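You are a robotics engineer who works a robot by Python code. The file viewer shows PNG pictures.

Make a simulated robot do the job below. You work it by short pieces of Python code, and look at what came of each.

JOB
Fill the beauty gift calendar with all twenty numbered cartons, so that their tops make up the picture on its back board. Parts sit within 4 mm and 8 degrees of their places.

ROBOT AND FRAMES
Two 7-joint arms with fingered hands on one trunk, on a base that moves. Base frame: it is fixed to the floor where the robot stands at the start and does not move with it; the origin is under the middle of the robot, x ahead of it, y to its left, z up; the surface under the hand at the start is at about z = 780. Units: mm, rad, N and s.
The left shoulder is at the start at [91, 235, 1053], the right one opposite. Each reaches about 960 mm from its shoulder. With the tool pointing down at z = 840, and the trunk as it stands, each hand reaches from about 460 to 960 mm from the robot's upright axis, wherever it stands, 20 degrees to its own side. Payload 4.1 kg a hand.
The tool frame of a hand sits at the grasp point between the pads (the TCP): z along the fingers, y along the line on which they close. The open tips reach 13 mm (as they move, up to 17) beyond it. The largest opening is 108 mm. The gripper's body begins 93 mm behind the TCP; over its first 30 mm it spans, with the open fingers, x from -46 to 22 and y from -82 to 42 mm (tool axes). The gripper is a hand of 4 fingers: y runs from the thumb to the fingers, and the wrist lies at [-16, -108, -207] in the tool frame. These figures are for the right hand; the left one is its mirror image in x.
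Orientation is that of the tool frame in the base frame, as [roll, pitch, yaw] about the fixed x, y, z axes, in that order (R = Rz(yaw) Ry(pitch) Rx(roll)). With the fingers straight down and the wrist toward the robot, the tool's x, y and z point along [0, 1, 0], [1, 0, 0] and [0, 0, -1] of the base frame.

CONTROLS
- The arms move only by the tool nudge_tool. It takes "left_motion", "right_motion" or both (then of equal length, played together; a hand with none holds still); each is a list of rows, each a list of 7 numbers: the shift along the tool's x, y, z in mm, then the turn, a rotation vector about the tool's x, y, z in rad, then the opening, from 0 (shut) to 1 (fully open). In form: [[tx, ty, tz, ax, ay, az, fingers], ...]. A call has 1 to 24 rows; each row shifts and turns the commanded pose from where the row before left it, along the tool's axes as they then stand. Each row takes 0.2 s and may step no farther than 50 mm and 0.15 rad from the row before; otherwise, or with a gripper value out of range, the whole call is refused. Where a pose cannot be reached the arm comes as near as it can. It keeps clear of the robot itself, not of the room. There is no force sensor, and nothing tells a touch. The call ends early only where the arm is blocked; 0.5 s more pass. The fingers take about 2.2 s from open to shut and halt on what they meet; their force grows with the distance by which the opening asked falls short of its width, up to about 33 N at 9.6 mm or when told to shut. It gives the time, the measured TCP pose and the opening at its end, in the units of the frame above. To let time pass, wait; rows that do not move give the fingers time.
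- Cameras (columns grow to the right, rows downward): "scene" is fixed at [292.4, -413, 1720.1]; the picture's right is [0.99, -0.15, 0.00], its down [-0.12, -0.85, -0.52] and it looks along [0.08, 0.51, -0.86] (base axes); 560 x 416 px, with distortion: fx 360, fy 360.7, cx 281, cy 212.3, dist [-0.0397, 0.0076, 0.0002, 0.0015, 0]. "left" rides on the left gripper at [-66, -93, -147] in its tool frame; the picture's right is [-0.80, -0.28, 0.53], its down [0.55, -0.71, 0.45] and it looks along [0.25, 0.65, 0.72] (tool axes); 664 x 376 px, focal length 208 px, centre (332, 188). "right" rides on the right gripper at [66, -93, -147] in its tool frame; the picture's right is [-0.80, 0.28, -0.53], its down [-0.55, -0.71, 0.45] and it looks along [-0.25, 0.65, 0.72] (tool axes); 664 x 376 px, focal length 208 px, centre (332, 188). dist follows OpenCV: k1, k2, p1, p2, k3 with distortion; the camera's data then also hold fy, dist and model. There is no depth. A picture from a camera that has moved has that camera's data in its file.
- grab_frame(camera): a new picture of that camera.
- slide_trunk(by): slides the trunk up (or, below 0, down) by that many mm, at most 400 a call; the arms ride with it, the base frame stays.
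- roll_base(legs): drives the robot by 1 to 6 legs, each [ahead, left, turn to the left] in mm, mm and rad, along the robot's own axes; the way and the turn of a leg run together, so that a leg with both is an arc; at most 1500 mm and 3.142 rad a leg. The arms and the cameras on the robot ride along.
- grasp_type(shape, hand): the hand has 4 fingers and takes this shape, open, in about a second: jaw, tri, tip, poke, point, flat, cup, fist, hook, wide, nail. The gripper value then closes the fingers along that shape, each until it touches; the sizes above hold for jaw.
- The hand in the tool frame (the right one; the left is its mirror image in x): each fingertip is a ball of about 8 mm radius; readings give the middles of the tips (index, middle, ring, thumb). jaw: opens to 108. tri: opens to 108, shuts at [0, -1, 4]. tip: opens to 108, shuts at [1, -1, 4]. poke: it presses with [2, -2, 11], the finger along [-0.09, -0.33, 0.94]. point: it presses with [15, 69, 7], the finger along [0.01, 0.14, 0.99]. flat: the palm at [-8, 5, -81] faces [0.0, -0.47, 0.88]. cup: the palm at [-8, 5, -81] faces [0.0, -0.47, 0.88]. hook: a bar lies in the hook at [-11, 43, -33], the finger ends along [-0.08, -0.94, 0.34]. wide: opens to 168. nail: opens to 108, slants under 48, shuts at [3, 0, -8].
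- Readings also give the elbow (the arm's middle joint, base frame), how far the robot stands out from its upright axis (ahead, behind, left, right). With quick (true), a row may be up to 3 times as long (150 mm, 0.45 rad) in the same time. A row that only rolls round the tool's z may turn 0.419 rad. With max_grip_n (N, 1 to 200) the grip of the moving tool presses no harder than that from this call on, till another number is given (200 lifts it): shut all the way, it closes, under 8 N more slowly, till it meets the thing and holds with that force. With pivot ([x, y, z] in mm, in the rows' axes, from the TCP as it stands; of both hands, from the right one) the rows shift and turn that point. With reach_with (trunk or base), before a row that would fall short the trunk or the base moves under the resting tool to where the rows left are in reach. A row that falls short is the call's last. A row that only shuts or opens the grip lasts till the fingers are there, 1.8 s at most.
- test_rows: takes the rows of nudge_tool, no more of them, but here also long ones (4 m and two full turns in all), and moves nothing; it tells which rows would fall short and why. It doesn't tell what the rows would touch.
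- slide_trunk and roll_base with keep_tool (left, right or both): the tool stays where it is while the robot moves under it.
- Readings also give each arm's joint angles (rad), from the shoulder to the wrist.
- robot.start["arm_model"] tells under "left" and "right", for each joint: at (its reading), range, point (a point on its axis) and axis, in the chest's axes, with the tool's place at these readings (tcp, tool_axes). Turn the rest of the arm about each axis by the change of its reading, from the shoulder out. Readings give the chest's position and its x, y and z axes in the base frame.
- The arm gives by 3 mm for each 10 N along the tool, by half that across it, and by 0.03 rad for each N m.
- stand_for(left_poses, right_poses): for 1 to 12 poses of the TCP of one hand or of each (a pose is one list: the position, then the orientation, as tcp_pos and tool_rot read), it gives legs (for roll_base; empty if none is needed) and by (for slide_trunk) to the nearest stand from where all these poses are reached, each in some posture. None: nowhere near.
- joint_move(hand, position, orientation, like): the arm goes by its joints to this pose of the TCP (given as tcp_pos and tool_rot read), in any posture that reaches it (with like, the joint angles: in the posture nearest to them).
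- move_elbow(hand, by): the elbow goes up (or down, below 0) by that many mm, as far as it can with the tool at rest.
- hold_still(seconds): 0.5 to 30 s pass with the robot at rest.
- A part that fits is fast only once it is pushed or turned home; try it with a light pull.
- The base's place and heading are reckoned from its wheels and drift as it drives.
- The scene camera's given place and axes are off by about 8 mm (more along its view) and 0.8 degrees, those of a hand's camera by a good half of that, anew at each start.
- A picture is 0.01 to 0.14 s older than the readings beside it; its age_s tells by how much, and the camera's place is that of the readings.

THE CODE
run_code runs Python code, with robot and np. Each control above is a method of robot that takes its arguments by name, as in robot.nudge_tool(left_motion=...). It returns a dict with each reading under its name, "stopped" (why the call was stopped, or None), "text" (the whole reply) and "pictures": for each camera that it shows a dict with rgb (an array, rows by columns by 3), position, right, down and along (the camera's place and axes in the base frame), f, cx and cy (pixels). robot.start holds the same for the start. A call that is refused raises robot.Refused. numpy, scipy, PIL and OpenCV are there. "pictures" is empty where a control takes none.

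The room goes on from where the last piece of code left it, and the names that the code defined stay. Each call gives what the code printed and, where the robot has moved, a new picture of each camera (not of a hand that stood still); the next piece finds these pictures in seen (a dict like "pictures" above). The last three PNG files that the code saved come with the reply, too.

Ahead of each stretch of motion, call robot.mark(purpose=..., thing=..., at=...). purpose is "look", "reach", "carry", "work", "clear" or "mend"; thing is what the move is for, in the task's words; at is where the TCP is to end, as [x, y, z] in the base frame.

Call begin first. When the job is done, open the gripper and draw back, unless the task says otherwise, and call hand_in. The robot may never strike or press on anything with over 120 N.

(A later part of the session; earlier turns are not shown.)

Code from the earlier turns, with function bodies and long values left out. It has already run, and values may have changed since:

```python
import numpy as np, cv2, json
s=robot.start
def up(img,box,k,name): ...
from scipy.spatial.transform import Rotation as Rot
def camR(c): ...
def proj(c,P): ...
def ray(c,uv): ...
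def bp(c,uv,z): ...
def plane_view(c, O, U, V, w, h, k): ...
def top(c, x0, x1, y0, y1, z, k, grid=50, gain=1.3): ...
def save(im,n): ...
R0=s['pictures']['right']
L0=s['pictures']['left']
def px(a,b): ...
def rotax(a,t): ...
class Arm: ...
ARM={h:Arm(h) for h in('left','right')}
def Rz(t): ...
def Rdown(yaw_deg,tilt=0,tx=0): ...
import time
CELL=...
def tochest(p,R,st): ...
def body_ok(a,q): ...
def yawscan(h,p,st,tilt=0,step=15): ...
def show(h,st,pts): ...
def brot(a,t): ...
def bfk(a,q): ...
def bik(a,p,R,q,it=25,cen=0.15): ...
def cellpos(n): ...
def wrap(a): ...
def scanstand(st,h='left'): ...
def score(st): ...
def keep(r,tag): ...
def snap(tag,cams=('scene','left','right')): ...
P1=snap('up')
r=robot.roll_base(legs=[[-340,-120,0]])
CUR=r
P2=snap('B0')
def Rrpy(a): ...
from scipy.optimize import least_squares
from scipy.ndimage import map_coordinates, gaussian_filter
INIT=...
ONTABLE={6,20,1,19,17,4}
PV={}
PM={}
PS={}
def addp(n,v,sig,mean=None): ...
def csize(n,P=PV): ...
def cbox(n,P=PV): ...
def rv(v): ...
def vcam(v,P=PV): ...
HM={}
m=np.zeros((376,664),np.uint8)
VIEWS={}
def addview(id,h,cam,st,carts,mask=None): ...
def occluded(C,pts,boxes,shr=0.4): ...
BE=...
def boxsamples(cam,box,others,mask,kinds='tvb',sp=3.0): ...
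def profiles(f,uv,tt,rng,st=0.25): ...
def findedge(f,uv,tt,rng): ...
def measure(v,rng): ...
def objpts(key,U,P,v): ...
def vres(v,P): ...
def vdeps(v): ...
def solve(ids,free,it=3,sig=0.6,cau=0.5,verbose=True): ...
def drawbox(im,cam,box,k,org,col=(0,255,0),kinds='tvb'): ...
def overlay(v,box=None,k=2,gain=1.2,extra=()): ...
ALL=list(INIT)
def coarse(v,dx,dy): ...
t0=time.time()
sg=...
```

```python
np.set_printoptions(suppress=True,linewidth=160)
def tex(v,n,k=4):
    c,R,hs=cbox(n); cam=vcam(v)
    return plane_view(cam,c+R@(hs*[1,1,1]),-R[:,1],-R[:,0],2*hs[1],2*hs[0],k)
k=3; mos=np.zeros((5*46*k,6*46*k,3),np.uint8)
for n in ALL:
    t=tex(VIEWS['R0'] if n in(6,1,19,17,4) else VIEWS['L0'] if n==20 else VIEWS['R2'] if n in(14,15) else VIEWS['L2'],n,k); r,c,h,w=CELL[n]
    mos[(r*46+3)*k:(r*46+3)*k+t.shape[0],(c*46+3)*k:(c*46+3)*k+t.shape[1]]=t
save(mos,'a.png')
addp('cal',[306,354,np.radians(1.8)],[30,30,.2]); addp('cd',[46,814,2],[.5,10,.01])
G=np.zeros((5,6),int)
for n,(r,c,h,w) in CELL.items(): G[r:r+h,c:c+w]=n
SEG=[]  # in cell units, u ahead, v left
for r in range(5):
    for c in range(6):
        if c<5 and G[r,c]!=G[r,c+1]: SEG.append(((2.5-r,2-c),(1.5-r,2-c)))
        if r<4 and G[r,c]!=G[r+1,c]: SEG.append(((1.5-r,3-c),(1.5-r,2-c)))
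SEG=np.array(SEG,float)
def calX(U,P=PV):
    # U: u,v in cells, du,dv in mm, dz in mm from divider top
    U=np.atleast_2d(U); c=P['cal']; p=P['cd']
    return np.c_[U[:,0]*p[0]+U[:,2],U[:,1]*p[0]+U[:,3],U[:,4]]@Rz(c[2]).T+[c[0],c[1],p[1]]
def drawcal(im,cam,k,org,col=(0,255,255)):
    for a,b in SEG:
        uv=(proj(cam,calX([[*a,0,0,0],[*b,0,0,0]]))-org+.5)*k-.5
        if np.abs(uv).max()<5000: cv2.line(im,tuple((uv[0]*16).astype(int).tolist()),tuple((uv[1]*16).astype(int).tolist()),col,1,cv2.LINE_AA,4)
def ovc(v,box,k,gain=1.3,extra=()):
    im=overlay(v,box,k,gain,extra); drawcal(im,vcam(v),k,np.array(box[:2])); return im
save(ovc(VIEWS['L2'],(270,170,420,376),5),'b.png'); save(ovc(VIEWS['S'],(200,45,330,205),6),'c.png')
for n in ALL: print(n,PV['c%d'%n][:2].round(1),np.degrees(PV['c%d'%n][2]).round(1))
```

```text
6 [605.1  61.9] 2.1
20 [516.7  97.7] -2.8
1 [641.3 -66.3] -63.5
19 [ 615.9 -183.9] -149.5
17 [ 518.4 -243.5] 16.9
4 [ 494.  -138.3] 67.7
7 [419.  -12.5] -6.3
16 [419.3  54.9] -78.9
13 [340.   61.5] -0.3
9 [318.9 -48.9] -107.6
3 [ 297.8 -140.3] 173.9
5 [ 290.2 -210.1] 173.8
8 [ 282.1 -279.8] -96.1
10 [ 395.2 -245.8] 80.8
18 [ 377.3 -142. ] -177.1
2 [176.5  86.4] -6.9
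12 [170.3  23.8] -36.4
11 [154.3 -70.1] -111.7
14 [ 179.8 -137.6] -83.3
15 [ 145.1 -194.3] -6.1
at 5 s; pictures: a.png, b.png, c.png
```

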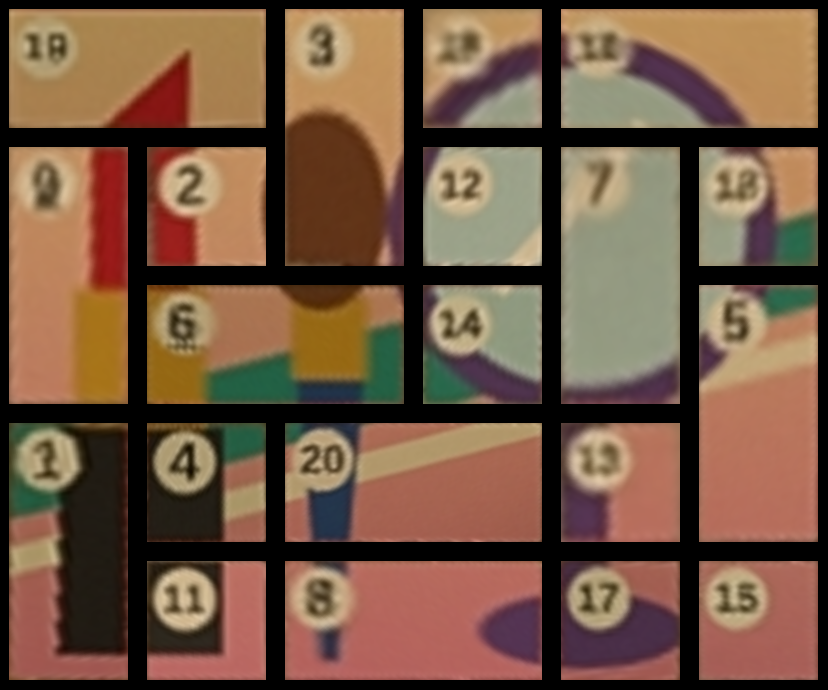

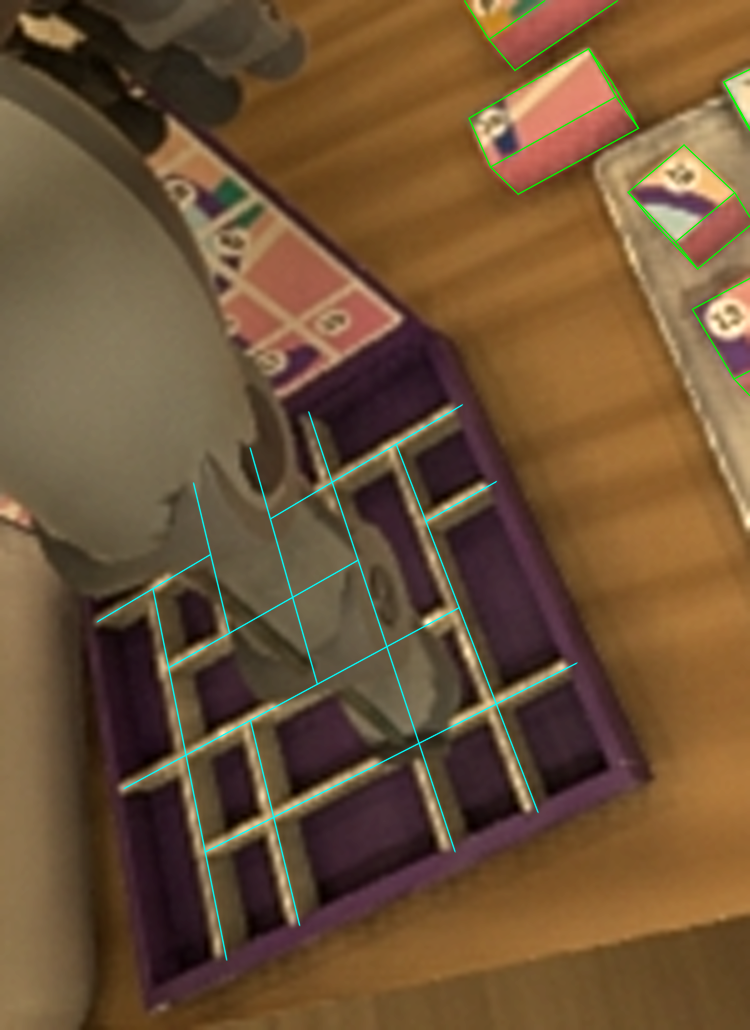

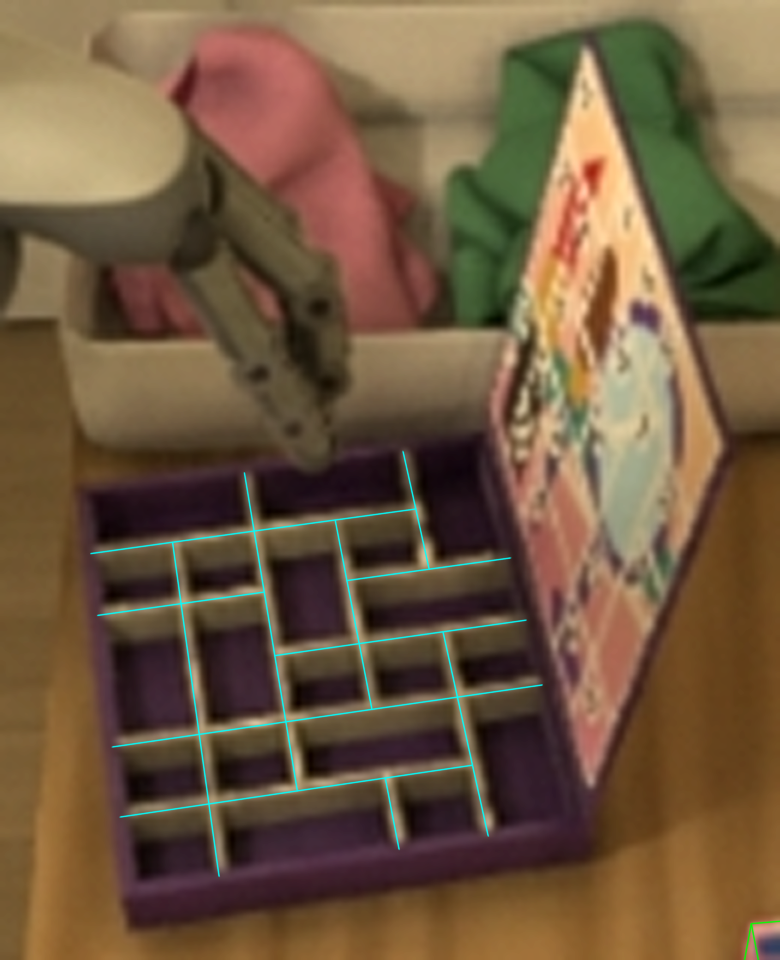

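```python
from scipy.special import erf
def calboxes(P=PV):
    c=P['cal'];p=P['cd'];R=Rz(c[2]);B=[];zt=P['z'][0]; 
    for u,v,hu,hv in((118,0,3.5,144),(-118,0,3.5,144),(0,141,121,3.5),(0,-141,121,3.5)):
        B.append((np.array([c[0],c[1],(zt+p[1])/2])+R@[u,v,0],R,np.array([hu,hv,(p[1]-zt)/2])))
    return B
def measure_cal(v,rng,occ=(),blur=0.8):
    cam=vcam(v); U=[];T=[];Nn=[]
    for a,b in SEG:
        d=b-a; n=np.array([abs(d[1]),abs(d[0])])
        for t in(0.22,0.36,0.5,0.64,0.78): U.append([*(a+d*t),0,0,0]);T.append([0,0,*d,0]);Nn.append([0,0,*n,0])
    U=np.array(U);T=np.array(T);Nn=np.array(Nn); X=calX(U); uv=proj(cam,X); H,W=cam['rgb'].shape[:2]
    ok=(uv[:,0]>6)&(uv[:,0]<W-7)&(uv[:,1]>6)&(uv[:,1]<H-7)
    if v['mask'] is not None:
        i=np.clip(uv.round().astype(int),0,[W-1,H-1]); ok&=~v['mask'][i[:,1],i[:,0]]
    for dz in(-5,0,5):
        for dn in(-4,4): ok&=~occluded(cam['position'],calX(U+Nn*dn)+[0,0,dz*0],list(occ),-1)
    if ok.sum()<3: return None
    U,T,Nn,X,uv=U[ok],T[ok],Nn[ok],X[ok],uv[ok]
    tt=proj(cam,calX(U+T))-uv; tt/=np.linalg.norm(tt,axis=1)[:,None]
    d,pr,nn=profiles(v['f'],uv,tt,rng+3); L=pr[...,1]*0.7+pr[...,0]*0.3
    sg=np.sign(((cam['position']-X)*(calX(U+Nn)-X)).sum(1))[:,None]; th=PV['cd'][2]/2
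    e=lambda UU:((proj(cam,calX(UU))-uv)*nn).sum(1)
    ef=e(U-sg*Nn*th); en=e(U+sg*Nn*th); eb=e(U+sg*Nn*th+[0,0,0,0,-26])
    offs=np.arange(-rng,rng+.01,0.1); out=np.zeros(len(U)); w=np.zeros(len(U)); info=[]
    for i in range(len(U)):
        s_=np.sign(en[i]-ef[i]); x=(d[None]-offs[:,None])
        st=lambda e0:0.5*(1+erf(s_*(x-e0)/(blur*1.414)))
        a,b,c=st(ef[i]),st(en[i]),st(eb[i]); A=np.stack([1-a+c,a-b,b-c],-1)
        wt=np.exp(-0.5*(x/(abs(en[i])+1.6))**4)
        AtA=np.einsum('oni,on,onj->oij',A,wt,A)+np.diag([1e-3,1e-3,0.02]); Atb=np.einsum('oni,on,n->oi',A,wt,L[i])+np.array([0,0,0.02*70])
        co=np.linalg.solve(AtA,Atb[...,None])[...,0]; res=(wt*(np.einsum('oni,oi->on',A,co)-L[i])**2).sum(1)/wt.sum(1)
        good=(co[:,1]>co[:,0]+35)&(co[:,1]>co[:,2]+10)&(co[:,2]>co[:,0]-10)
        sc=np.where(good,(res+4)/(co[:,1]-co[:,0])**2,9); j=sc.argmin(); out[i]=offs[j]; w[i]=(sc[j]<0.02)*(0<j<len(offs)-1); info.append([*co[j],res[j],abs(en[i]-ef[i])])
    v['info']=np.array(info)[w>0]
    return (('k',0,('cal','cd')),U,uv+out[:,None]*nn,nn,w)
def objpts(key,U,P,v):
    if key[0]=='c':
        c,R,hs=cbox(key[1],P); return c+(U*hs)@R.T
    if key[0]=='k': return calX(U,P)
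    if key[0]=='h':
        c,R,hs=hbox(v,P); return c+(U*hs)@R.T
_measure=measure
def measure(v,rng):
    _measure(v,rng)
    m=measure_cal(v,rng,occ=v.get('occ',[])+([BOARD()] if 'bd' in PV else []))
    if m is not None and v.get('usecal',True): v['M'].append(m)
PV['cd'][2]=PM['cd'][2]=3
for id in('L0','R0','L1','R1'): VIEWS[id]['usecal']=False
for rng in(3,2,1.5):
    for v in VIEWS.values(): measure(v,rng)
    sg=solve(list(VIEWS),list(PV),it=2,cau=rng/3)
for n in('m_left','cal','cd','dim','z'): print(n,PV[n].round(4),sg[n].round(4))
print(np.median(VIEWS['L2']['info'],0),len(VIEWS['L2']['info']),len(VIEWS['S']['info']),len(VIEWS['R2'].get('info',[])))
def bpts(b):
    u0,z0,le,hw,hh=b; up_=np.array([np.sin(le),0,np.cos(le)])
    Q=np.array([[u0,hw,z0]+hh*up_,[u0,-hw,z0]+hh*up_,[u0,-hw,z0],[u0,hw,z0]]); return Q@Rz(PV['cal'][2]).T+[*PV['cal'][:2],0]
oS=np.array([(590,42),(724,445),(592,787),(492,400)])/6+[199.5,44.5]; oL=np.array([403,318])/5+[269.5,169.5]
f=lambda b:np.r_[(proj(vcam(VIEWS['S']),bpts(b))-oS).ravel(),(proj(vcam(VIEWS['L2']),bpts(b))[2]-oL)]
r=least_squares(f,[130,830,.2,138,230]); print(r.x,r.fun.round(1),bpts(r.x).round()); BD=r.x
save(ovc(VIEWS['L2'],(270,200,420,376),6),'b.png'); save(ovc(VIEWS['R2'],(0,0,110,130),8,2.0),'c.png')
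```

```text
med res 0.171
med res 0.161
med res 0.151
m_left [-1.7326  1.0807 -0.2692  0.0008  0.0027 -0.0039] [2.1655 2.1278 2.0281 0.0024 0.0022 0.0029]
cal [307.1261 358.5905   0.0338] [2.989  3.0443 0.0042]
cd [ 45.9601 812.6924   3.    ] [0.2039 2.7192 0.01  ]
dim [39.7831 85.6731 43.9912] [0.1553 0.3369 0.2865]
z [777.7786 781.6384] [2.4669 2.4537]
[ 25.75276129 169.59987866  67.02615442   1.9529162    1.03871237] 89 195 5
[120.77963881 838.79515768   0.21278049 138.95769294 229.32084931] [-0.2 -0.   0.2  0.1 -0.2 -0.1 -0.2  0.3 -0.1 -0.4] [[ 472.  503. 1063.]
 [ 481.  225. 1063.]
 [ 433.  224.  839.]
 [ 423.  502.  839.]]
at 5 s; pictures: b.png, c.png
```

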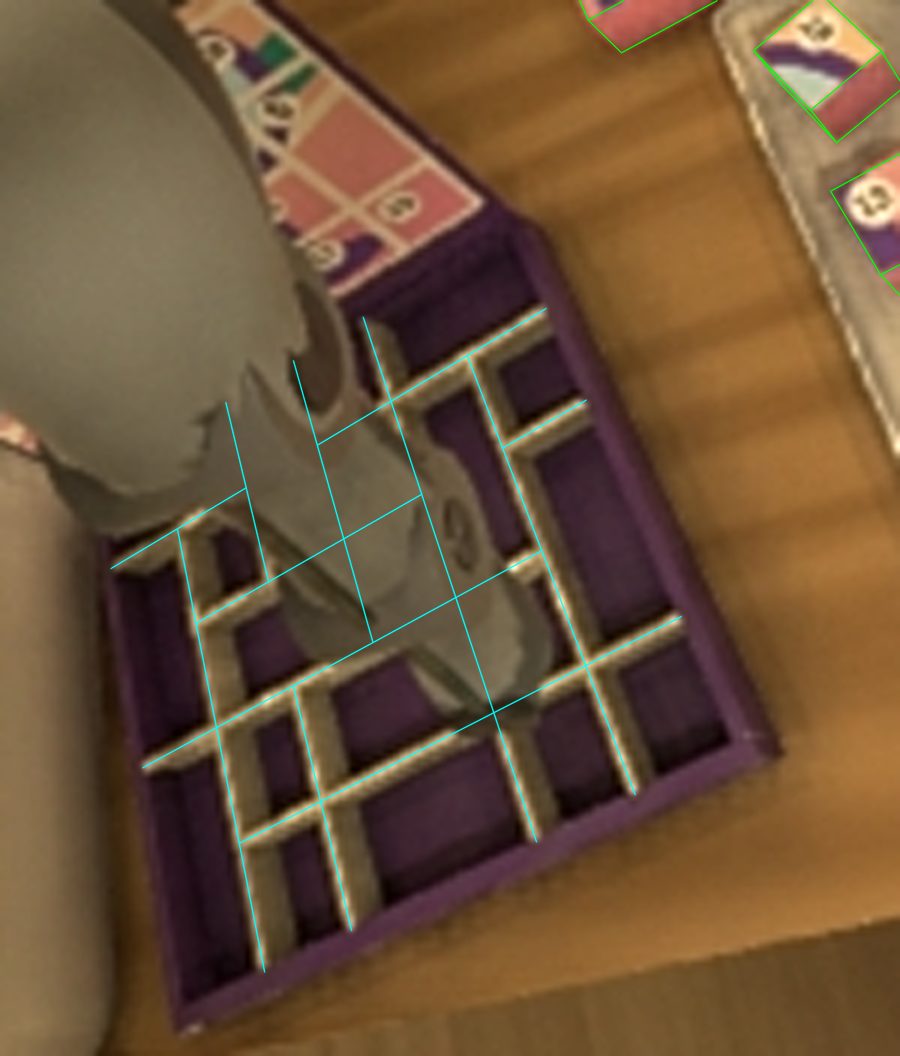

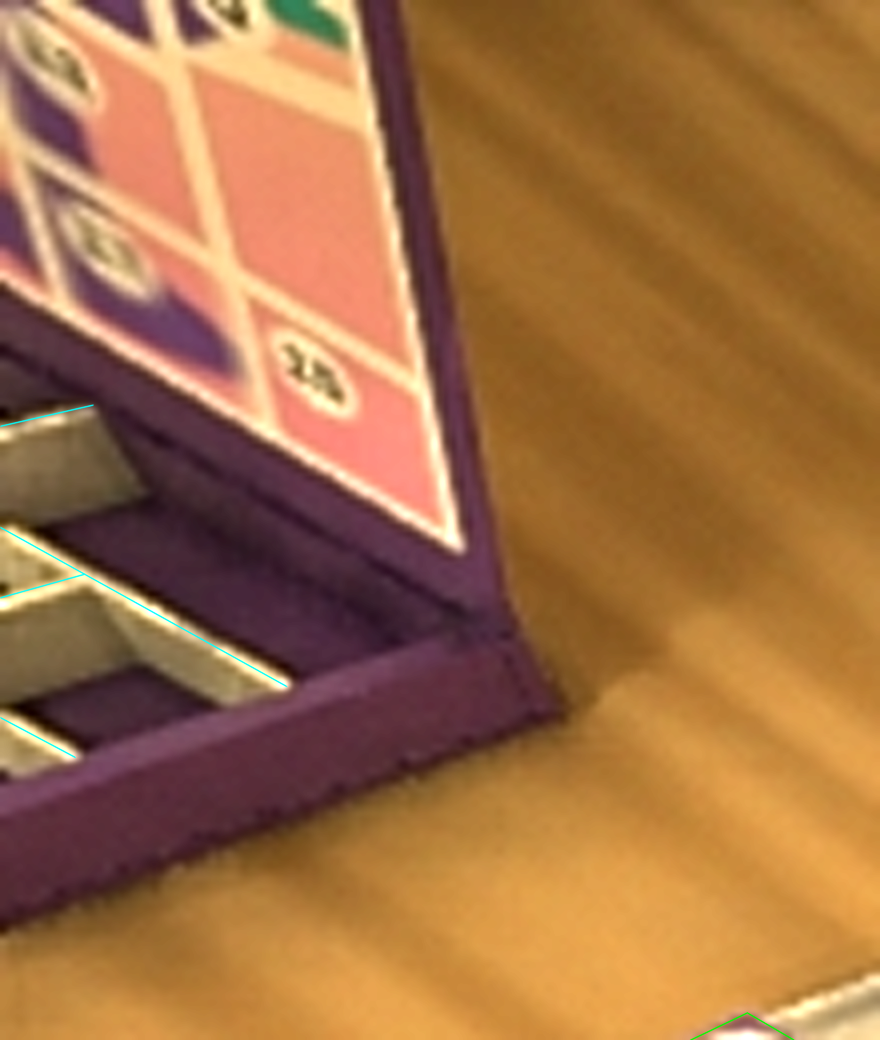

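```python
robot.mark(purpose='reach',thing='first numbered carton',at=[340,61,825])
r=robot.grasp_type(shape='tri',hand='left'); print(r['text']); CUR=r
```

```text
clock: 6.1
left_tcp_pos: [243.3, 107.6, 1209.7]
left_tool_rot: [-3.14, -0.001, 1.579]
left_finger_gap: 105.2
left_shape: tri
left_fingertips: [[-9.9, 60.5, 3.7], [9.7, 61.7, 4.2], [27.8, -7.5, -54.2], [7.2, -61.6, 2.4]]
left_joint angles: [1.293, 1.082, -0.548, 2.182, 1.292, -1.89, 1.192]
left_elbow: [21.1, 380.2, 1221.5]
right_tcp_pos: [201.1, -379.4, 1232.0]
right_tool_rot: [-3.142, 0.0, 1.58]
right_finger_gap: 107.5
right_shape: jaw
right_fingertips: [[8.5, 61.0, 3.8], [-9.4, 61.8, 4.1], [-27.9, 62.6, -1.0], [-7.2, -61.3, 2.6]]
right_joint angles: [1.375, 1.309, -0.546, 1.871, -1.716, 1.772, -2.327]
right_elbow: [-28.6, -652.3, 1275.5]
trunk travel left (down, up): [-685.0, 255.0]
robot x, y, heading: [-347.7, -117.2, 0.01]
stands out: [672.0, 289.0, 576.0, 621.0]
chest position: [-341.1, -118.6, 1178.7]
chest axes: [[1.0, 0.0091, -0.0039], [-0.0091, 1.0, 0.0003], [0.0039, -0.0002, 1.0]]
at 6 s; pictures: scene
```

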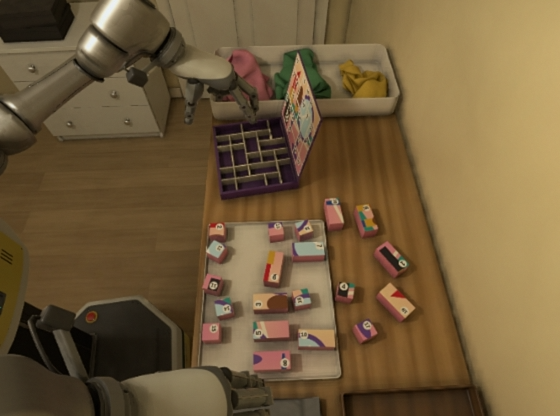

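```python
def cellc(n,P=PV):
    r,c,h,w=CELL[n]; return calX([[2-(r+(h-1)/2),2.5-(c+(w-1)/2),0,0,0]],P)[0]
def pinchw(n,yq):
    sz=csize(n); return sz[0] if round((yq-2)/90)%2==0 else sz[1]
def boxdist(pts,box):
    c,R,hs=box; return np.linalg.norm(np.maximum(np.abs((np.atleast_2d(pts)-c)@R)-hs,0),axis=1)
def pickclear(n,yq,others,extra=6):
    c,R,hs=cbox(n); Rt=Rdown(np.degrees(PV['c%d'%n][2])+yq-2); y=pinchw(n,yq)/2+extra+8
    tips=c+[0,0,hs[2]]+np.array([[-10,y,9],[10,y,9],[4,-y,9]])@Rt.T
    return {k:round(boxdist(tips,cbox(k)).min()-9) for k in others if k!=n and boxdist(tips,cbox(k)).min()-9<6}
def margins(st,opts):
    a=ARM['left'];P=[];Y=[];T=[]
    for n,yq in opts:
        yp=wrap(yq-2+np.degrees(PV['c%d'%n][2])+45)-45; yq2=yq
        tl=(15 if yq==-88 else -20) if CELL[n][0]==0 and yq in(-88,92) else 0
        P+=[[*PV['c%d'%n][:2],825],[*cellc(n)[:2],850]];Y+=[yp,yq2];T+=[-tl,-tl]
    P=np.array(P);Rb=Rz(st[2]);pc=(P-[st[0],st[1],st[3]])@Rb;q=np.tile(a.q0,(len(P),1))
    for f in(0,.25,.5,.75,1):
        q,m=bik(a,pc,np.array([Rb.T@Rdown(-30+(y+30)*f,t) for y,t in zip(Y,T)]),q,it=25 if f in(0,1) else 10)
    return np.array(Y).reshape(-1,2),m.reshape(-1,2),q
print(Rdown(-88,-15).round(2),Rdown(92,20).round(2))
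opts=[(n,yq) for n in ALL for yq in(-178,-88,2,92)]
Y,mB,_=margins((-341,-118,.009,1178),opts); _,mA,_=margins((-180,-240,0,1178),opts)
for o,y,b,a_ in zip(opts,Y,mB,mA):
    if max(b.min(),a_.min())>0.05: print(o,'pick yaw',round(y[0]),'w',round(pinchw(*o)),'B',b.round(2),'A',a_.round(2),pickclear(*o,ALL))
```

```text
[[ 0.97  0.03 -0.26]
 [ 0.03 -1.   -0.01]
 [-0.26  0.   -0.97]] [[-0.94 -0.03 -0.34]
 [-0.03  1.   -0.01]
 [ 0.34  0.   -0.94]]
(6, 2) pick yaw 2 w 40 B [-1.    0.82] A [0.95 0.68] {}
(6, 92) pick yaw 92 w 86 B [-1.    0.11] A [0.23 0.24] {}
(20, -88) pick yaw -93 w 86 B [-1.    0.54] A [0.59 0.47] {}
(20, 2) pick yaw -3 w 40 B [0.63 0.59] A [0.77 0.46] {}
(1, 2) pick yaw -63 w 86 B [-1.    0.75] A [0.31 0.72] {}
(1, 92) pick yaw 27 w 40 B [-1.    0.17] A [0.69 0.27] {}
(19, 92) pick yaw -59 w 86 B [-1. -1.] A [0.96 0.18] {}
(17, -88) pick yaw -73 w 40 B [-1.    0.71] A [0.96 0.62] {}
(17, 2) pick yaw 17 w 40 B [-1.    0.36] A [0.45 0.21] {}
(4, -88) pick yaw -22 w 40 B [0.47 0.42] A [0.7  0.34] {}
(4, 92) pick yaw -202 w 40 B [-1.    0.11] A [0.06 0.22] {}
(7, -178) pick yaw -186 w 86 B [-1.   -0.02] A [0.27 0.17] {9: 2}
(7, -88) pick yaw -96 w 40 B [0.27 0.55] A [0.82 0.54] {}
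(7, 2) pick yaw -6 w 86 B [0.85 0.72] A [0.41 0.46] {}
(16, 2) pick yaw -79 w 40 B [0.65 1.04] A [0.76 0.73] {7: 3}
(13, -178) pick yaw -180 w 40 B [0.07 0.17] A [0.32 0.19] {}
(13, -88) pick yaw -90 w 40 B [0.86 0.65] A [0.56 0.6 ] {}
(13, 2) pick yaw 0 w 40 B [0.69 0.5 ] A [0.2  0.31] {}
(9, 2) pick yaw -108 w 86 B [0.81 1.06] A [0.49 0.96] {}
(9, 92) pick yaw -18 w 40 B [0.69 0.26] A [0.14 0.38] {}
(3, 2) pick yaw -186 w 86 B [-1.    1.03] A [0.49 0.78] {18: -5}
(5, -178) pick yaw -6 w 86 B [0.59 0.16] A [0.2 0.2] {10: 0}
(5, 2) pick yaw -186 w 86 B [-1.    0.53] A [0.53 0.27] {10: 1}
(8, -88) pick yaw -186 w 86 B [-1.    0.59] A [0.54 0.5 ] {}
(8, 2) pick yaw -96 w 40 B [0.66 0.46] A [0.4  0.37] {}
(10, -178) pick yaw -99 w 40 B [-1. -1.] A [0.77 0.14] {}
(10, -88) pick yaw -9 w 86 B [ 0.63 -1.  ] A [0.49 0.27] {5: 0}
(18, -178) pick yaw 3 w 40 B [ 0.65 -1.  ] A [0.35 0.18] {3: -7}
(18, 2) pick yaw -177 w 40 B [-1.    0.77] A [0.4  0.43] {3: -8}
(2, -88) pick yaw -97 w 40 B [ 0.5 -1. ] A [0.16 0.21] {12: -5}
(2, 2) pick yaw -7 w 40 B [0.18 1.03] A [-0.11  0.86] {}
(12, -178) pick yaw -216 w 40 B [ 0.36 -1.  ] A [0.1  0.12] {}
(12, -88) pick yaw -126 w 40 B [0.65 0.35] A [0.15 0.43] {}
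(12, 2) pick yaw -36 w 40 B [0.21 0.87] A [-0.11  0.61] {}
(11, -88) pick yaw -202 w 40 B [0.42 0.47] A [0.16 0.38] {}
(11, 2) pick yaw -112 w 40 B [0.53 0.59] A [-0.02  0.57] {}
(11, 92) pick yaw -22 w 40 B [0.22 0.1 ] A [-0.21  0.14] {}
(14, -88) pick yaw -173 w 40 B [0.5  0.52] A [0.3  0.48] {}
(14, 2) pick yaw -83 w 40 B [0.5 0.7] A [-0.03  0.51] {15: -1}
(15, -178) pick yaw -186 w 40 B [0.47 0.24] A [0.31 0.22] {}
(15, -88) pick yaw -96 w 40 B [0.53 0.77] A [-0.02  0.57] {14: 1}
(15, 2) pick yaw -6 w 40 B [0.31 0.32] A [-0.07  0.12] {}
at 6 s; pictures: none, as the robot has not moved
```

```python
def margins(st,opts):
    a=ARM['left'];P=[];Y=[];T=[]
    for n,yq,tl in opts:
        yp=wrap(yq-2+np.degrees(PV['c%d'%n][2])+45)-45
        P+=[[*PV['c%d'%n][:2],825],[*cellc(n)[:2],850]];Y+=[yp,yq];T+=[tl,tl]
    P=np.array(P);Rb=Rz(st[2]);pc=(P-[st[0],st[1],st[3]])@Rb;q=np.tile(a.q0,(len(P),1))
    for f in(0,.25,.5,.75,1):
        q,m=bik(a,pc,np.array([Rb.T@Rdown(-30+(y+30)*f,t) for y,t in zip(Y,T)]),q,it=25 if f in(0,1) else 10)
    return np.array(Y).reshape(-1,2),m.reshape(-1,2),q
opts=[(19,92,-20),(3,92,-10),(16,92,-20),(16,-88,15),(10,-88,15),(18,2,0),(18,92,0),(5,2,0),(5,92,0),(1,92,0),(1,2,0),(9,92,0),(6,2,0)]
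for st in [(-341,-118,.009,1178),(-180,-240,0,1178),(-180,-170,0,1178),(-160,-120,0,1178),(-190,-200,0,1120)]:
    Y,m,q=margins(st,opts); print(st)
    print('  '.join('%s%s'%(o[:2],mm.round(2)) for o,mm in zip(opts,m)))
    if st[1]==-170: print(q[:8].round(2))
for o in opts: print(o,pickclear(o[0],o[1],ALL))
r=robot.test_rows(left_motion=[[0,0,100,0,0,0,1],[0,0,0,0,0,-1.5,1],[0,0,0,0,0,-1.5,1]]); print(r)
```

```text
(-341, -118, 0.009, 1178)
(19, 92)[-1. -1.]  (3, 92)[0.84 0.25]  (16, 92)[0.96 0.29]  (16, -88)[-1.    0.45]  (10, -88)[0.43 0.71]  (18, 2)[-1.    0.77]  (18, 92)[ 0.74 -0.03]  (5, 2)[-1.    0.53]  (5, 92)[ 0.82 -0.09]  (1, 92)[-1.    0.17]  (1, 2)[-1.    0.75]  (9, 92)[0.69 0.26]  (6, 2)[-1.    0.82]
(-180, -240, 0, 1178)
(19, 92)[-1.    0.52]  (3, 92)[0.46 0.32]  (16, 92)[0.43 0.32]  (16, -88)[0.31 0.63]  (10, -88)[0.36 0.8 ]  (18, 2)[0.4  0.43]  (18, 92)[0.55 0.03]  (5, 2)[0.53 0.27]  (5, 92)[0.35 0.  ]  (1, 92)[0.69 0.27]  (1, 2)[0.31 0.72]  (9, 92)[0.14 0.38]  (6, 2)[0.95 0.68]
(-180, -170, 0, 1178)
(19, 92)[-1.    0.43]  (3, 92)[0.5  0.17]  (16, 92)[0.4  0.15]  (16, -88)[0.39 0.81]  (10, -88)[0.39 0.82]  (18, 2)[0.41 0.32]  (18, 92)[ 0.58 -0.09]  (5, 2)[0.53 0.15]  (5, 92)[ 0.42 -0.3 ]  (1, 92)[0.68 0.13]  (1, 2)[0.32 0.53]  (9, 92)[0.16 0.25]  (6, 2)[0.89 0.5 ]
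[[ 1.34  0.11 -0.72  0.28  1.62 -1.18 -0.74]
 [ 0.22  1.1  -0.34  1.78  0.39 -1.58  2.13]
 [ 1.11  0.82 -1.32  2.02  1.65 -0.88 -0.37]
 [ 0.34  1.12 -0.5   1.91  0.52 -1.84  2.2 ]
 [ 0.39  0.86 -0.67  2.11  0.44 -1.2   1.33]
 [ 0.3   0.92 -0.41  1.94  0.25 -1.86  2.19]
 [ 1.19  0.85 -1.27  1.36  2.11 -1.62 -2.34]
 [ 0.48  1.32 -0.5   1.51  2.   -1.2  -1.56]]
(-160, -120, 0, 1178)
(19, 92)[-1.    0.29]  (3, 92)[0.48 0.05]  (16, 92)[0.35 0.01]  (16, -88)[0.48 0.79]  (10, -88)[0.4  0.64]  (18, 2)[0.44 0.2 ]  (18, 92)[ 0.56 -0.35]  (5, 2)[0.55 0.04]  (5, 92)[ 0.45 -1.  ]  (1, 92)[0.62 0.  ]  (1, 2)[0.53 0.36]  (9, 92)[0.15 0.16]  (6, 2)[0.81 0.34]
(-190, -200, 0, 1120)
(19, 92)[-1.    0.48]  (3, 92)[0.46 0.24]  (16, 92)[0.35 0.21]  (16, -88)[0.28 0.64]  (10, -88)[0.41 0.79]  (18, 2)[0.34 0.32]  (18, 92)[0.54 0.08]  (5, 2)[0.45 0.15]  (5, 92)[0.35 0.06]  (1, 92)[0.63 0.27]  (1, 2)[0.35 0.6 ]  (9, 92)[0.08 0.31]  (6, 2)[0.85 0.55]
(19, 92, -20) {}
(3, 92, -10) {}
(16, 92, -20) {}
(16, -88, 15) {}
(10, -88, 15) {5: 0}
(18, 2, 0) {3: -8}
(18, 92, 0) {}
(5, 2, 0) {10: 1}
(5, 92, 0) {}
(1, 92, 0) {}
(1, 2, 0) {}
(9, 92, 0) {}
(6, 2, 0) {}
{'stopped': None, 'text': 'left hand would fall short: row 3 (row 3: joint 3, 7 at its end (1 is at the shoulder); short by 1.0 mm and 0.454 rad; another posture of the arm reaches the last pose; with reach_with the robot looks for a place from which the rows are in reach)\nleft fingertips at the last pose, as now bent (base frame): [[182.0, 126.0, 1107.0], [179.0, 107.0, 1107.0], [246.0, 80.0, 1167.0], [301.0, 93.0, 1109.0]]', 'left hand would fall short': 'row 3 (row 3: joint 3, 7 at its end (1 is at the shoulder); short by 1.0 mm and 0.454 rad; another posture of the arm reaches the last pose; with reach_with the robot looks for a place from which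 the rows are in reach)', 'left fingertips at the last pose, as now bent (base frame)': [[182.0, 126.0, 1107.0], [179.0, 107.0, 1107.0], [246.0, 80.0, 1167.0], [301.0, 93.0, 1109.0]], 'pictures': {}}
at 6 s; pictures: scene
```

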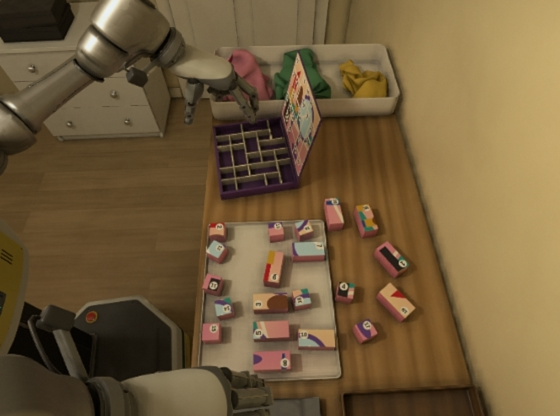

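```python
NMt=np.array([-66,-93.2,-147.6]); NMR=np.array([[-0.798,-0.283,0.532],[0.5485,-0.7063,0.4475],[0.249,0.649,0.7187]]).T
u_,_,vt_=np.linalg.svd(NMR);NMR=u_@vt_
def orth(R): u,_,vt=np.linalg.svd(R); return u@vt
def lg(R): return Rot.from_matrix(R).as_rotvec()
def pose_reads(r,pic):
    p1=np.array(r['left_tcp_pos'],float);R1=Rrpy(r['left_tool_rot'])
    R2=orth(camR(pic).T)@NMR.T; p2=pic['position']-R2@NMt
    t,R,_,_=ARM['left'].fk(r['left_joint angles']); Rc=orth(np.array(r['chest axes']).T)
    return (p1,R1),(p2,R2),(Rc@t+r['chest position'],Rc@R)
def pose_est(r,pic):
    a,b,c=pose_reads(r,pic); return (a[0]+b[0])/2,orth(a[1]+b[1])
def vtcp(v,P=PV):
    e=P['v_'+v['id']]; o=P[v['st']]; Q=Rz(o[2])
    return Q@(v['T'][0]+e[:3])+[o[0],o[1],0],Q@rv(e[3:])@v['T'][1]
_vcam=vcam
def vcam(v,P=PV):
    if 'T' not in v: return _vcam(v,P)
    p,R=vtcp(v,P); m=P['m_left']; Rc=R@NMR; d=dict(v['cam']); d['position']=p+R@NMt+Rc@m[:3]; d['right'],d['down'],d['along']=(Rc@rv(m[3:])).T
    return d
VIEWS['L0']['T']=pose_est(s,L0); VIEWS['L2']['T']=pose_est(CUR,P2['left'])
VIEWS['L1']['T']=pose_est({'left_tcp_pos':[592.0,223.3,1210.7],'left_tool_rot':[-3.14,0,1.572],'left_joint angles':s['left_joint angles'],'chest axes':s['chest axes'],'chest position':s['chest position']},P1['left'])
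solve(list(VIEWS),list(PV),it=3)
CMD=[x.copy() for x in VIEWS['L2']['T']]; OPEN=1.0; STATE=np.array([*CMD[0],0.5,0,1.0]); STAND='stB'
def dense(W,rad):
    W=np.array(W,float); rad=np.broadcast_to(rad,(max(len(W)-2,0),)); out=[W[0]]
    L=lambda a,b:max(np.linalg.norm((b-a)[:3]),np.linalg.norm((b-a)[3:5])*5.6,1e-6)
    def line(b):
        a=out[-1]; n=int(L(a,b))+2
        out.extend(a+(b-a)*t for t in np.linspace(0,1,n)[1:])
    for i in range(1,len(W)-1):
        ri=np.broadcast_to(rad[i-1],2)
        la,lb=L(W[i-1],W[i]),L(W[i],W[i+1]); ra=min(ri[0],la*(1 if i==1 else .5)); rb=min(2.5*ri[0],lb*(1 if i==len(W)-2 else .5),) if i==1 else min(ri[0],lb*(1 if i==len(W)-2 else .5))
        if i==len(W)-2 and i>1: ra=min(2.5*ri[0],la*.5)
        a=W[i]+(W[i-1]-W[i])*ra/la; b=W[i]+(W[i+1]-W[i])*rb/lb; line(a)
        out.extend((1-t)**2*a+2*t*(1-t)*W[i]+t*t*b for t in np.linspace(0,1,80)[1:])
    line(W[-1]); return np.array(out)
def timed(D,vmax=46,acc=16,v0=8,v1=5):
    d=np.diff(D,axis=0); ds=np.maximum(np.linalg.norm(d[:,:3],axis=1),np.radians(np.linalg.norm(d[:,3:5],axis=1))*46/0.143)+1e-9
    S=np.r_[0,np.cumsum(ds)]; sm=(S[1:]+S[:-1])/2
    v=np.minimum(vmax,np.minimum(np.sqrt(v0**2+2*acc*sm),np.sqrt(v1**2+2*acc*0.7*(S[-1]-sm))))
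    T=np.r_[0,np.cumsum(ds/v)]; n=max(1,int(np.ceil(T[-1]))); t=np.linspace(0,T[-1],n+1)[1:]
    return np.stack([np.interp(t,T,D[:,j]) for j in range(D.shape[1])],1)
def w2r(p,R):
    o=PV[STAND];Q=Rz(o[2]); return Q.T@(np.asarray(p)-[o[0],o[1],0]),Q.T@R
def torows(S):
    p,R=CMD; rows=[]; S=np.array(S); 
    # blend away any difference between the commanded pose and the nominal start state
    p0,R0_=w2r(STATE[:3],Rdown(STATE[3],STATE[4])); dp=p-p0; dr=lg(R@R0_.T); n=len(S)
    for i,x in enumerate(S):
        f=1-(i+1)/n; pn,Rn=w2r(x[:3],Rdown(x[3],x[4])); pn=pn+f*dp; Rn=rv(f*dr)@Rn
        rows.append([*(R.T@(pn-p)),*lg(R.T@Rn),float(np.clip(x[5],0,1))]); p,R=pn,Rn
    return [[float(a) for a in r] for r in rows],(p,R)
def test(S):
    rows,_=torows(S if len(S)<=24 else S[np.linspace(0,len(S)-1,24).round().astype(int)])
    r=robot.test_rows(left_motion=rows); return r['text'].split('\n')[0]
HIST=[]
def run(S,**kw):
    global CMD,STATE,CUR,PIC
    S=np.array(S); rows,end=torows(S); k=int(np.ceil(len(rows)/24)); 
    for ch in np.array_split(np.arange(len(rows)),k):
        r=robot.nudge_tool(left_motion=[rows[i] for i in ch],**kw); CUR=r
        if r['stopped']: print('STOPPED',r['text']); break
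    CMD=list(end); STATE=S[-1].copy()
    PIC=r['pictures'].get('left') or robot.grab_frame(camera='left')['pictures']['left']
    rd=pose_reads(r,PIC); HIST.append((CMD,rd,r,PIC))
    print('rows',len(rows),'t',r['clock'],'gap',r['left_finger_gap'],'q',r['left_joint angles'],'chest z',r['chest position'][2],'elbow',r['left_elbow'])
    print('  read-cmd',*[np.r_[(p-CMD[0]).round(1),(1000*lg(R@CMD[1].T)).round()] for p,R in rd])
    extra=[k for k in r if k not in s and k!='pictures']
    if extra: print({k:r[k] for k in extra})
    if r['stopped']: raise RuntimeError('stopped')
    return r
c=PV['c13']; print(c,cbox(13))
S=timed(dense([STATE,[c[0],c[1],905,0,0,0.52],[c[0],c[1],862,0,0,0.52]],40)); print(len(S),test(S))
robot.mark(purpose='reach',thing='carton 13',at=[c[0],c[1],825])
r=run(S); print(r['left_fingertips'],r['pictures'].keys())
```

```text
med res 0.147
[340.60006875  61.56408955  -0.00417832] (array([340.60006875,  61.56408955, 803.02930442]), array([[ 0.99999127,  0.00417831,  0.        ],
       [-0.00417831,  0.99999127,  0.        ],
       [ 0.        ,  0.        ,  1.        ]]), array([19.9239646, 19.9239646, 22.0367175]))
11 every row is in reach
rows 11 t 9.4 gap 56.0 q [0.902, 0.841, -1.061, 1.899, 0.579, -1.318, 1.225] chest z 1180.5 elbow [15.4, 348.4, 1049.2]
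  read-cmd [-0.6  1.5 -0.2  1.   1.   0. ] [-0.6  2.   0.1  2.  -1.   0. ] [-4.2  1.5  5.3  1.  -5.  -1. ]
{"left joints allow a turn about the tool's z of": [3.84, -1.92]}
[[-8.9, 36.3, 4.1], [9.1, 35.6, 4.1], [27.7, -8.2, -60.3], [3.2, -36.2, 3.6]] dict_keys([])
at 9 s; pictures: scene, left
```

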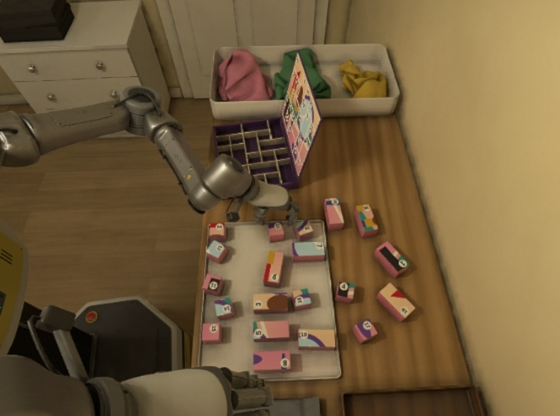

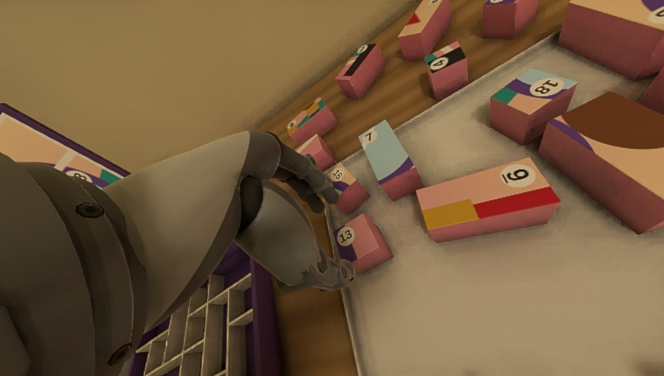

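```python
BASEP=[(0,150),(75,178),(140,163),(250,126),(280,130)]; BASEQ=[(235,247),(150,335),(125,376),(0,376)]
def mkmask(pts):
    m=np.zeros((376,664),np.uint8); cv2.fillPoly(m,[np.array(BASEP+pts+BASEQ)],1); return m.astype(bool)
M56=mkmask([(312,152),(336,178),(343,200),(335,208),(326,215),(316,222),(330,254),(350,256),(360,275),(348,294),(285,294),(255,268)])
def BOARD(P=PV):
    u0,z0,le,hw,hh=BD; R=Rz(P['cal'][2])@rotax([0,1,0],le); c=np.array([*P['cal'][:2],0])+Rz(P['cal'][2])@[u0,0,z0]+R@[3,0,(hh+8-26)/2]
    return c,R,np.array([3,hw+8,(hh+8+26)/2])
addp('bd',[0],[1])
LEFT=list(ALL); PLACED=[]
def addleft(id,mask,carts=None):
    v=addview(id,'left',PIC,STAND,LEFT+PLACED if carts is None else carts,mask); v['T']=pose_est(CUR,PIC); PS['v_'+id][:]=[.6,.6,.6,.0012,.0012,.0012]; v['occ']=[BOARD()]+calboxes(); v['r']=CUR; return v
v=addleft('h13',M56)
_mc=measure_cal
def measure(v,rng):
    _measure(v,rng)
    if v.get('usecal',True):
        m=measure_cal(v,rng,occ=[BOARD()]+[cbox(n) for n in v['carts'] if n>100])
        if m is not None: v['M'].append(m)
for rng in(6,4,2.5):
    measure(v,rng); solve(['h13'],['v_h13'],it=2,cau=rng/3)
print(PV['v_h13'])
for rng in(2,1.5):
    for w in VIEWS.values(): measure(w,rng)
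    sg=solve(list(VIEWS),list(PV),it=2,cau=rng/3)
for n in('m_left','cal','cd','dim','z','c13','v_h13','v_L2'): print(n,PV[n].round(4),sg[n].round(4))
print(np.median(v['info'],0),len(v['info']))
im=ovc(v,(100,0,664,376),2.5); mm=cv2.resize(M56[:,100:].astype(np.uint8),im.shape[1::-1]); im[mm>0,2]+=30; save(im,'a.png')
up(np.clip(PIC['rgb']*1.6,0,255).astype(np.uint8),(120,250,290,376),7,'b.png')
```

```text
med res 0.206
med res 0.2
med res 0.194
[ 0.57110306 -0.02369695  0.2714693   0.00020224 -0.00065771 -0.00145609]
med res 0.149
med res 0.145
m_left [-2.1469  1.4078 -0.279   0.002   0.003  -0.0042] [2.0439 2.1005 1.998  0.0021 0.0018 0.0027]
cal [307.6336 359.268    0.0336] [2.7998 2.4352 0.0038]
cd [ 46.062  810.8108   3.    ] [0.1247 2.0419 0.01  ]
dim [39.78   85.8389 44.2232] [0.0917 0.1978 0.1598]
z [777.2504 781.0839] [2.0424 2.0282]
c13 [340.3789  61.4766   0.0019] [2.2545 2.2178 0.0102]
v_h13 [ 0.2533 -0.1027  0.0825 -0.0005 -0.0005 -0.0006] [0.4794 0.4868 0.5345 0.0009 0.0009 0.0009]
v_L2 [-0.2119  0.0316 -0.1    -0.     -0.0006  0.0006] [0.5157 0.5277 0.5407 0.0011 0.0011 0.0009]
[ 46.27051413 155.53253542  72.87891263   3.00116851   1.52068797] 83
at 9 s; pictures: a.png, b.png
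```

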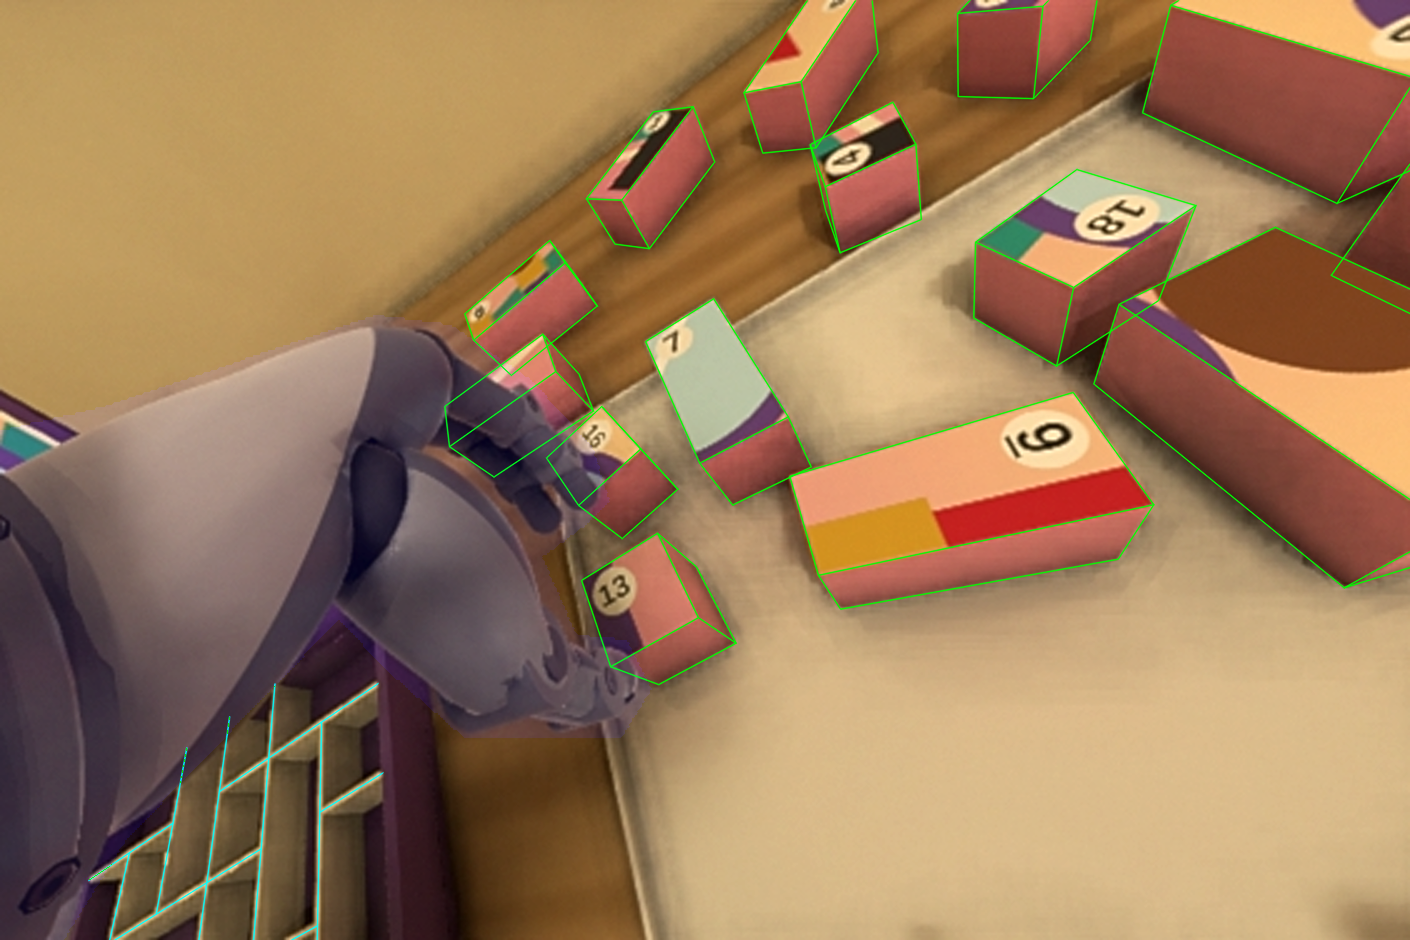

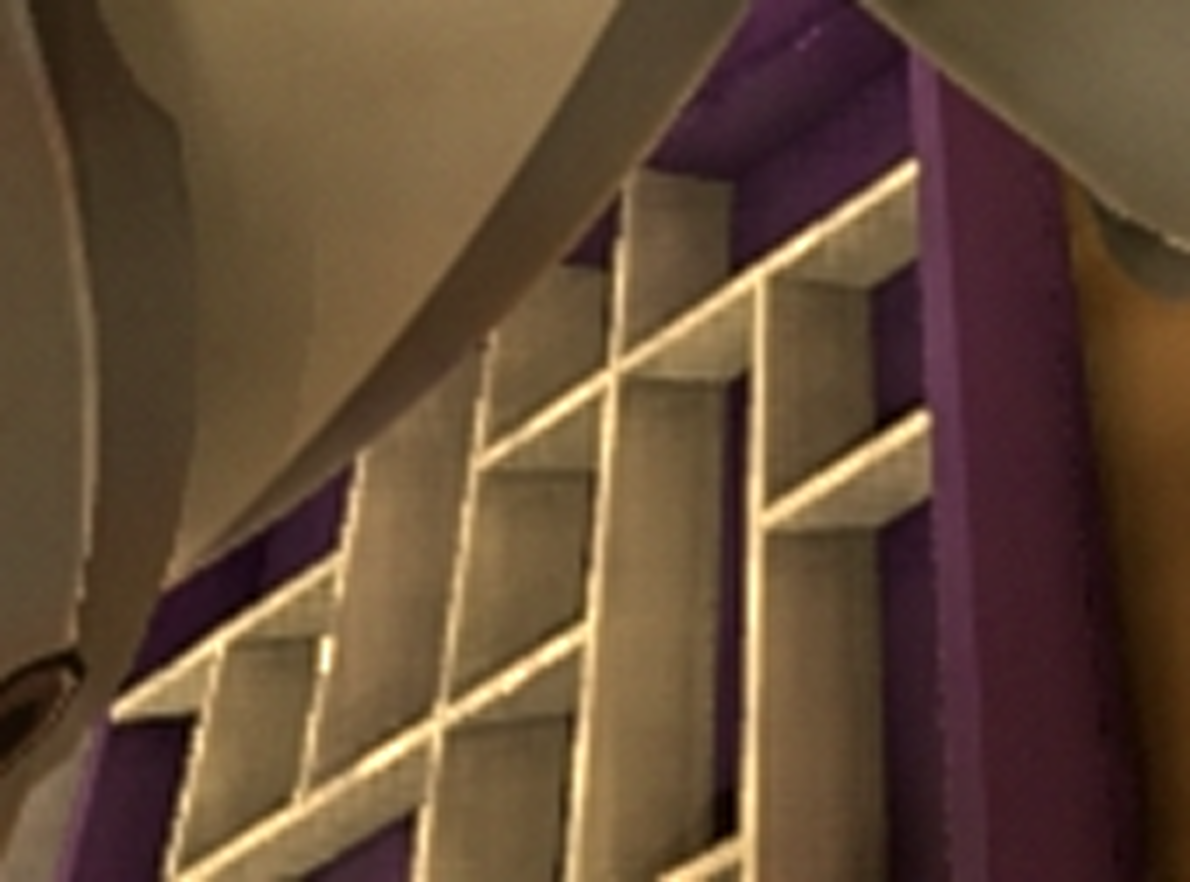

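```python
def tipsov(v,box=(280,140,420,320),k=6,extra=()):
    im=overlay(v,box,k,1.6,extra); cam=vcam(v); p,R=vtcp(v)
    for t in v['r']['left_fingertips']:
        X=p+R@t; uv=(proj(cam,X)[0]-box[:2]+.5)*k-.5; d=(X-cam['position'])@cam['along']
        cv2.circle(im,tuple(uv.round().astype(int).tolist()),int(8*207.6/d*k),(255,255,0),1,cv2.LINE_AA)
    return im
save(tipsov(v),'a.png')
c=PV['c13']; ztop=PV['z'][1]+PV['dim'][2]
S=timed(dense([STATE,[c[0]+0.3,c[1]-1.5,ztop-4,np.degrees(c[2]),0,0.52]],0)); print(len(S))
S=np.r_[S,[[*S[-1][:5],0.0]]]
r=run(S,max_grip_n=10); print(r['left_fingertips'])
```

```text
3
rows 4 t 11.6 gap 36.2 q [0.852, 0.805, -1.087, 1.843, 0.51, -1.265, 1.229] chest z 1180.5 elbow [7.7, 340.4, 1023.4]
  read-cmd [-0.9  0.7 -0.   1.   1.  -2. ] [-0.6  1.8  0.4  2.  -1.  -4. ] [-4.4  1.9  6.2  3.  -4.  -2. ]
{"left joints allow a turn about the tool's z of": [3.665, -1.92]}
[[-10.3, 24.8, 3.8], [8.9, 25.4, 4.3], [27.0, -7.7, -60.9], [1.7, -28.4, 3.3]]
at 12 s; pictures: scene, left, a.png
```

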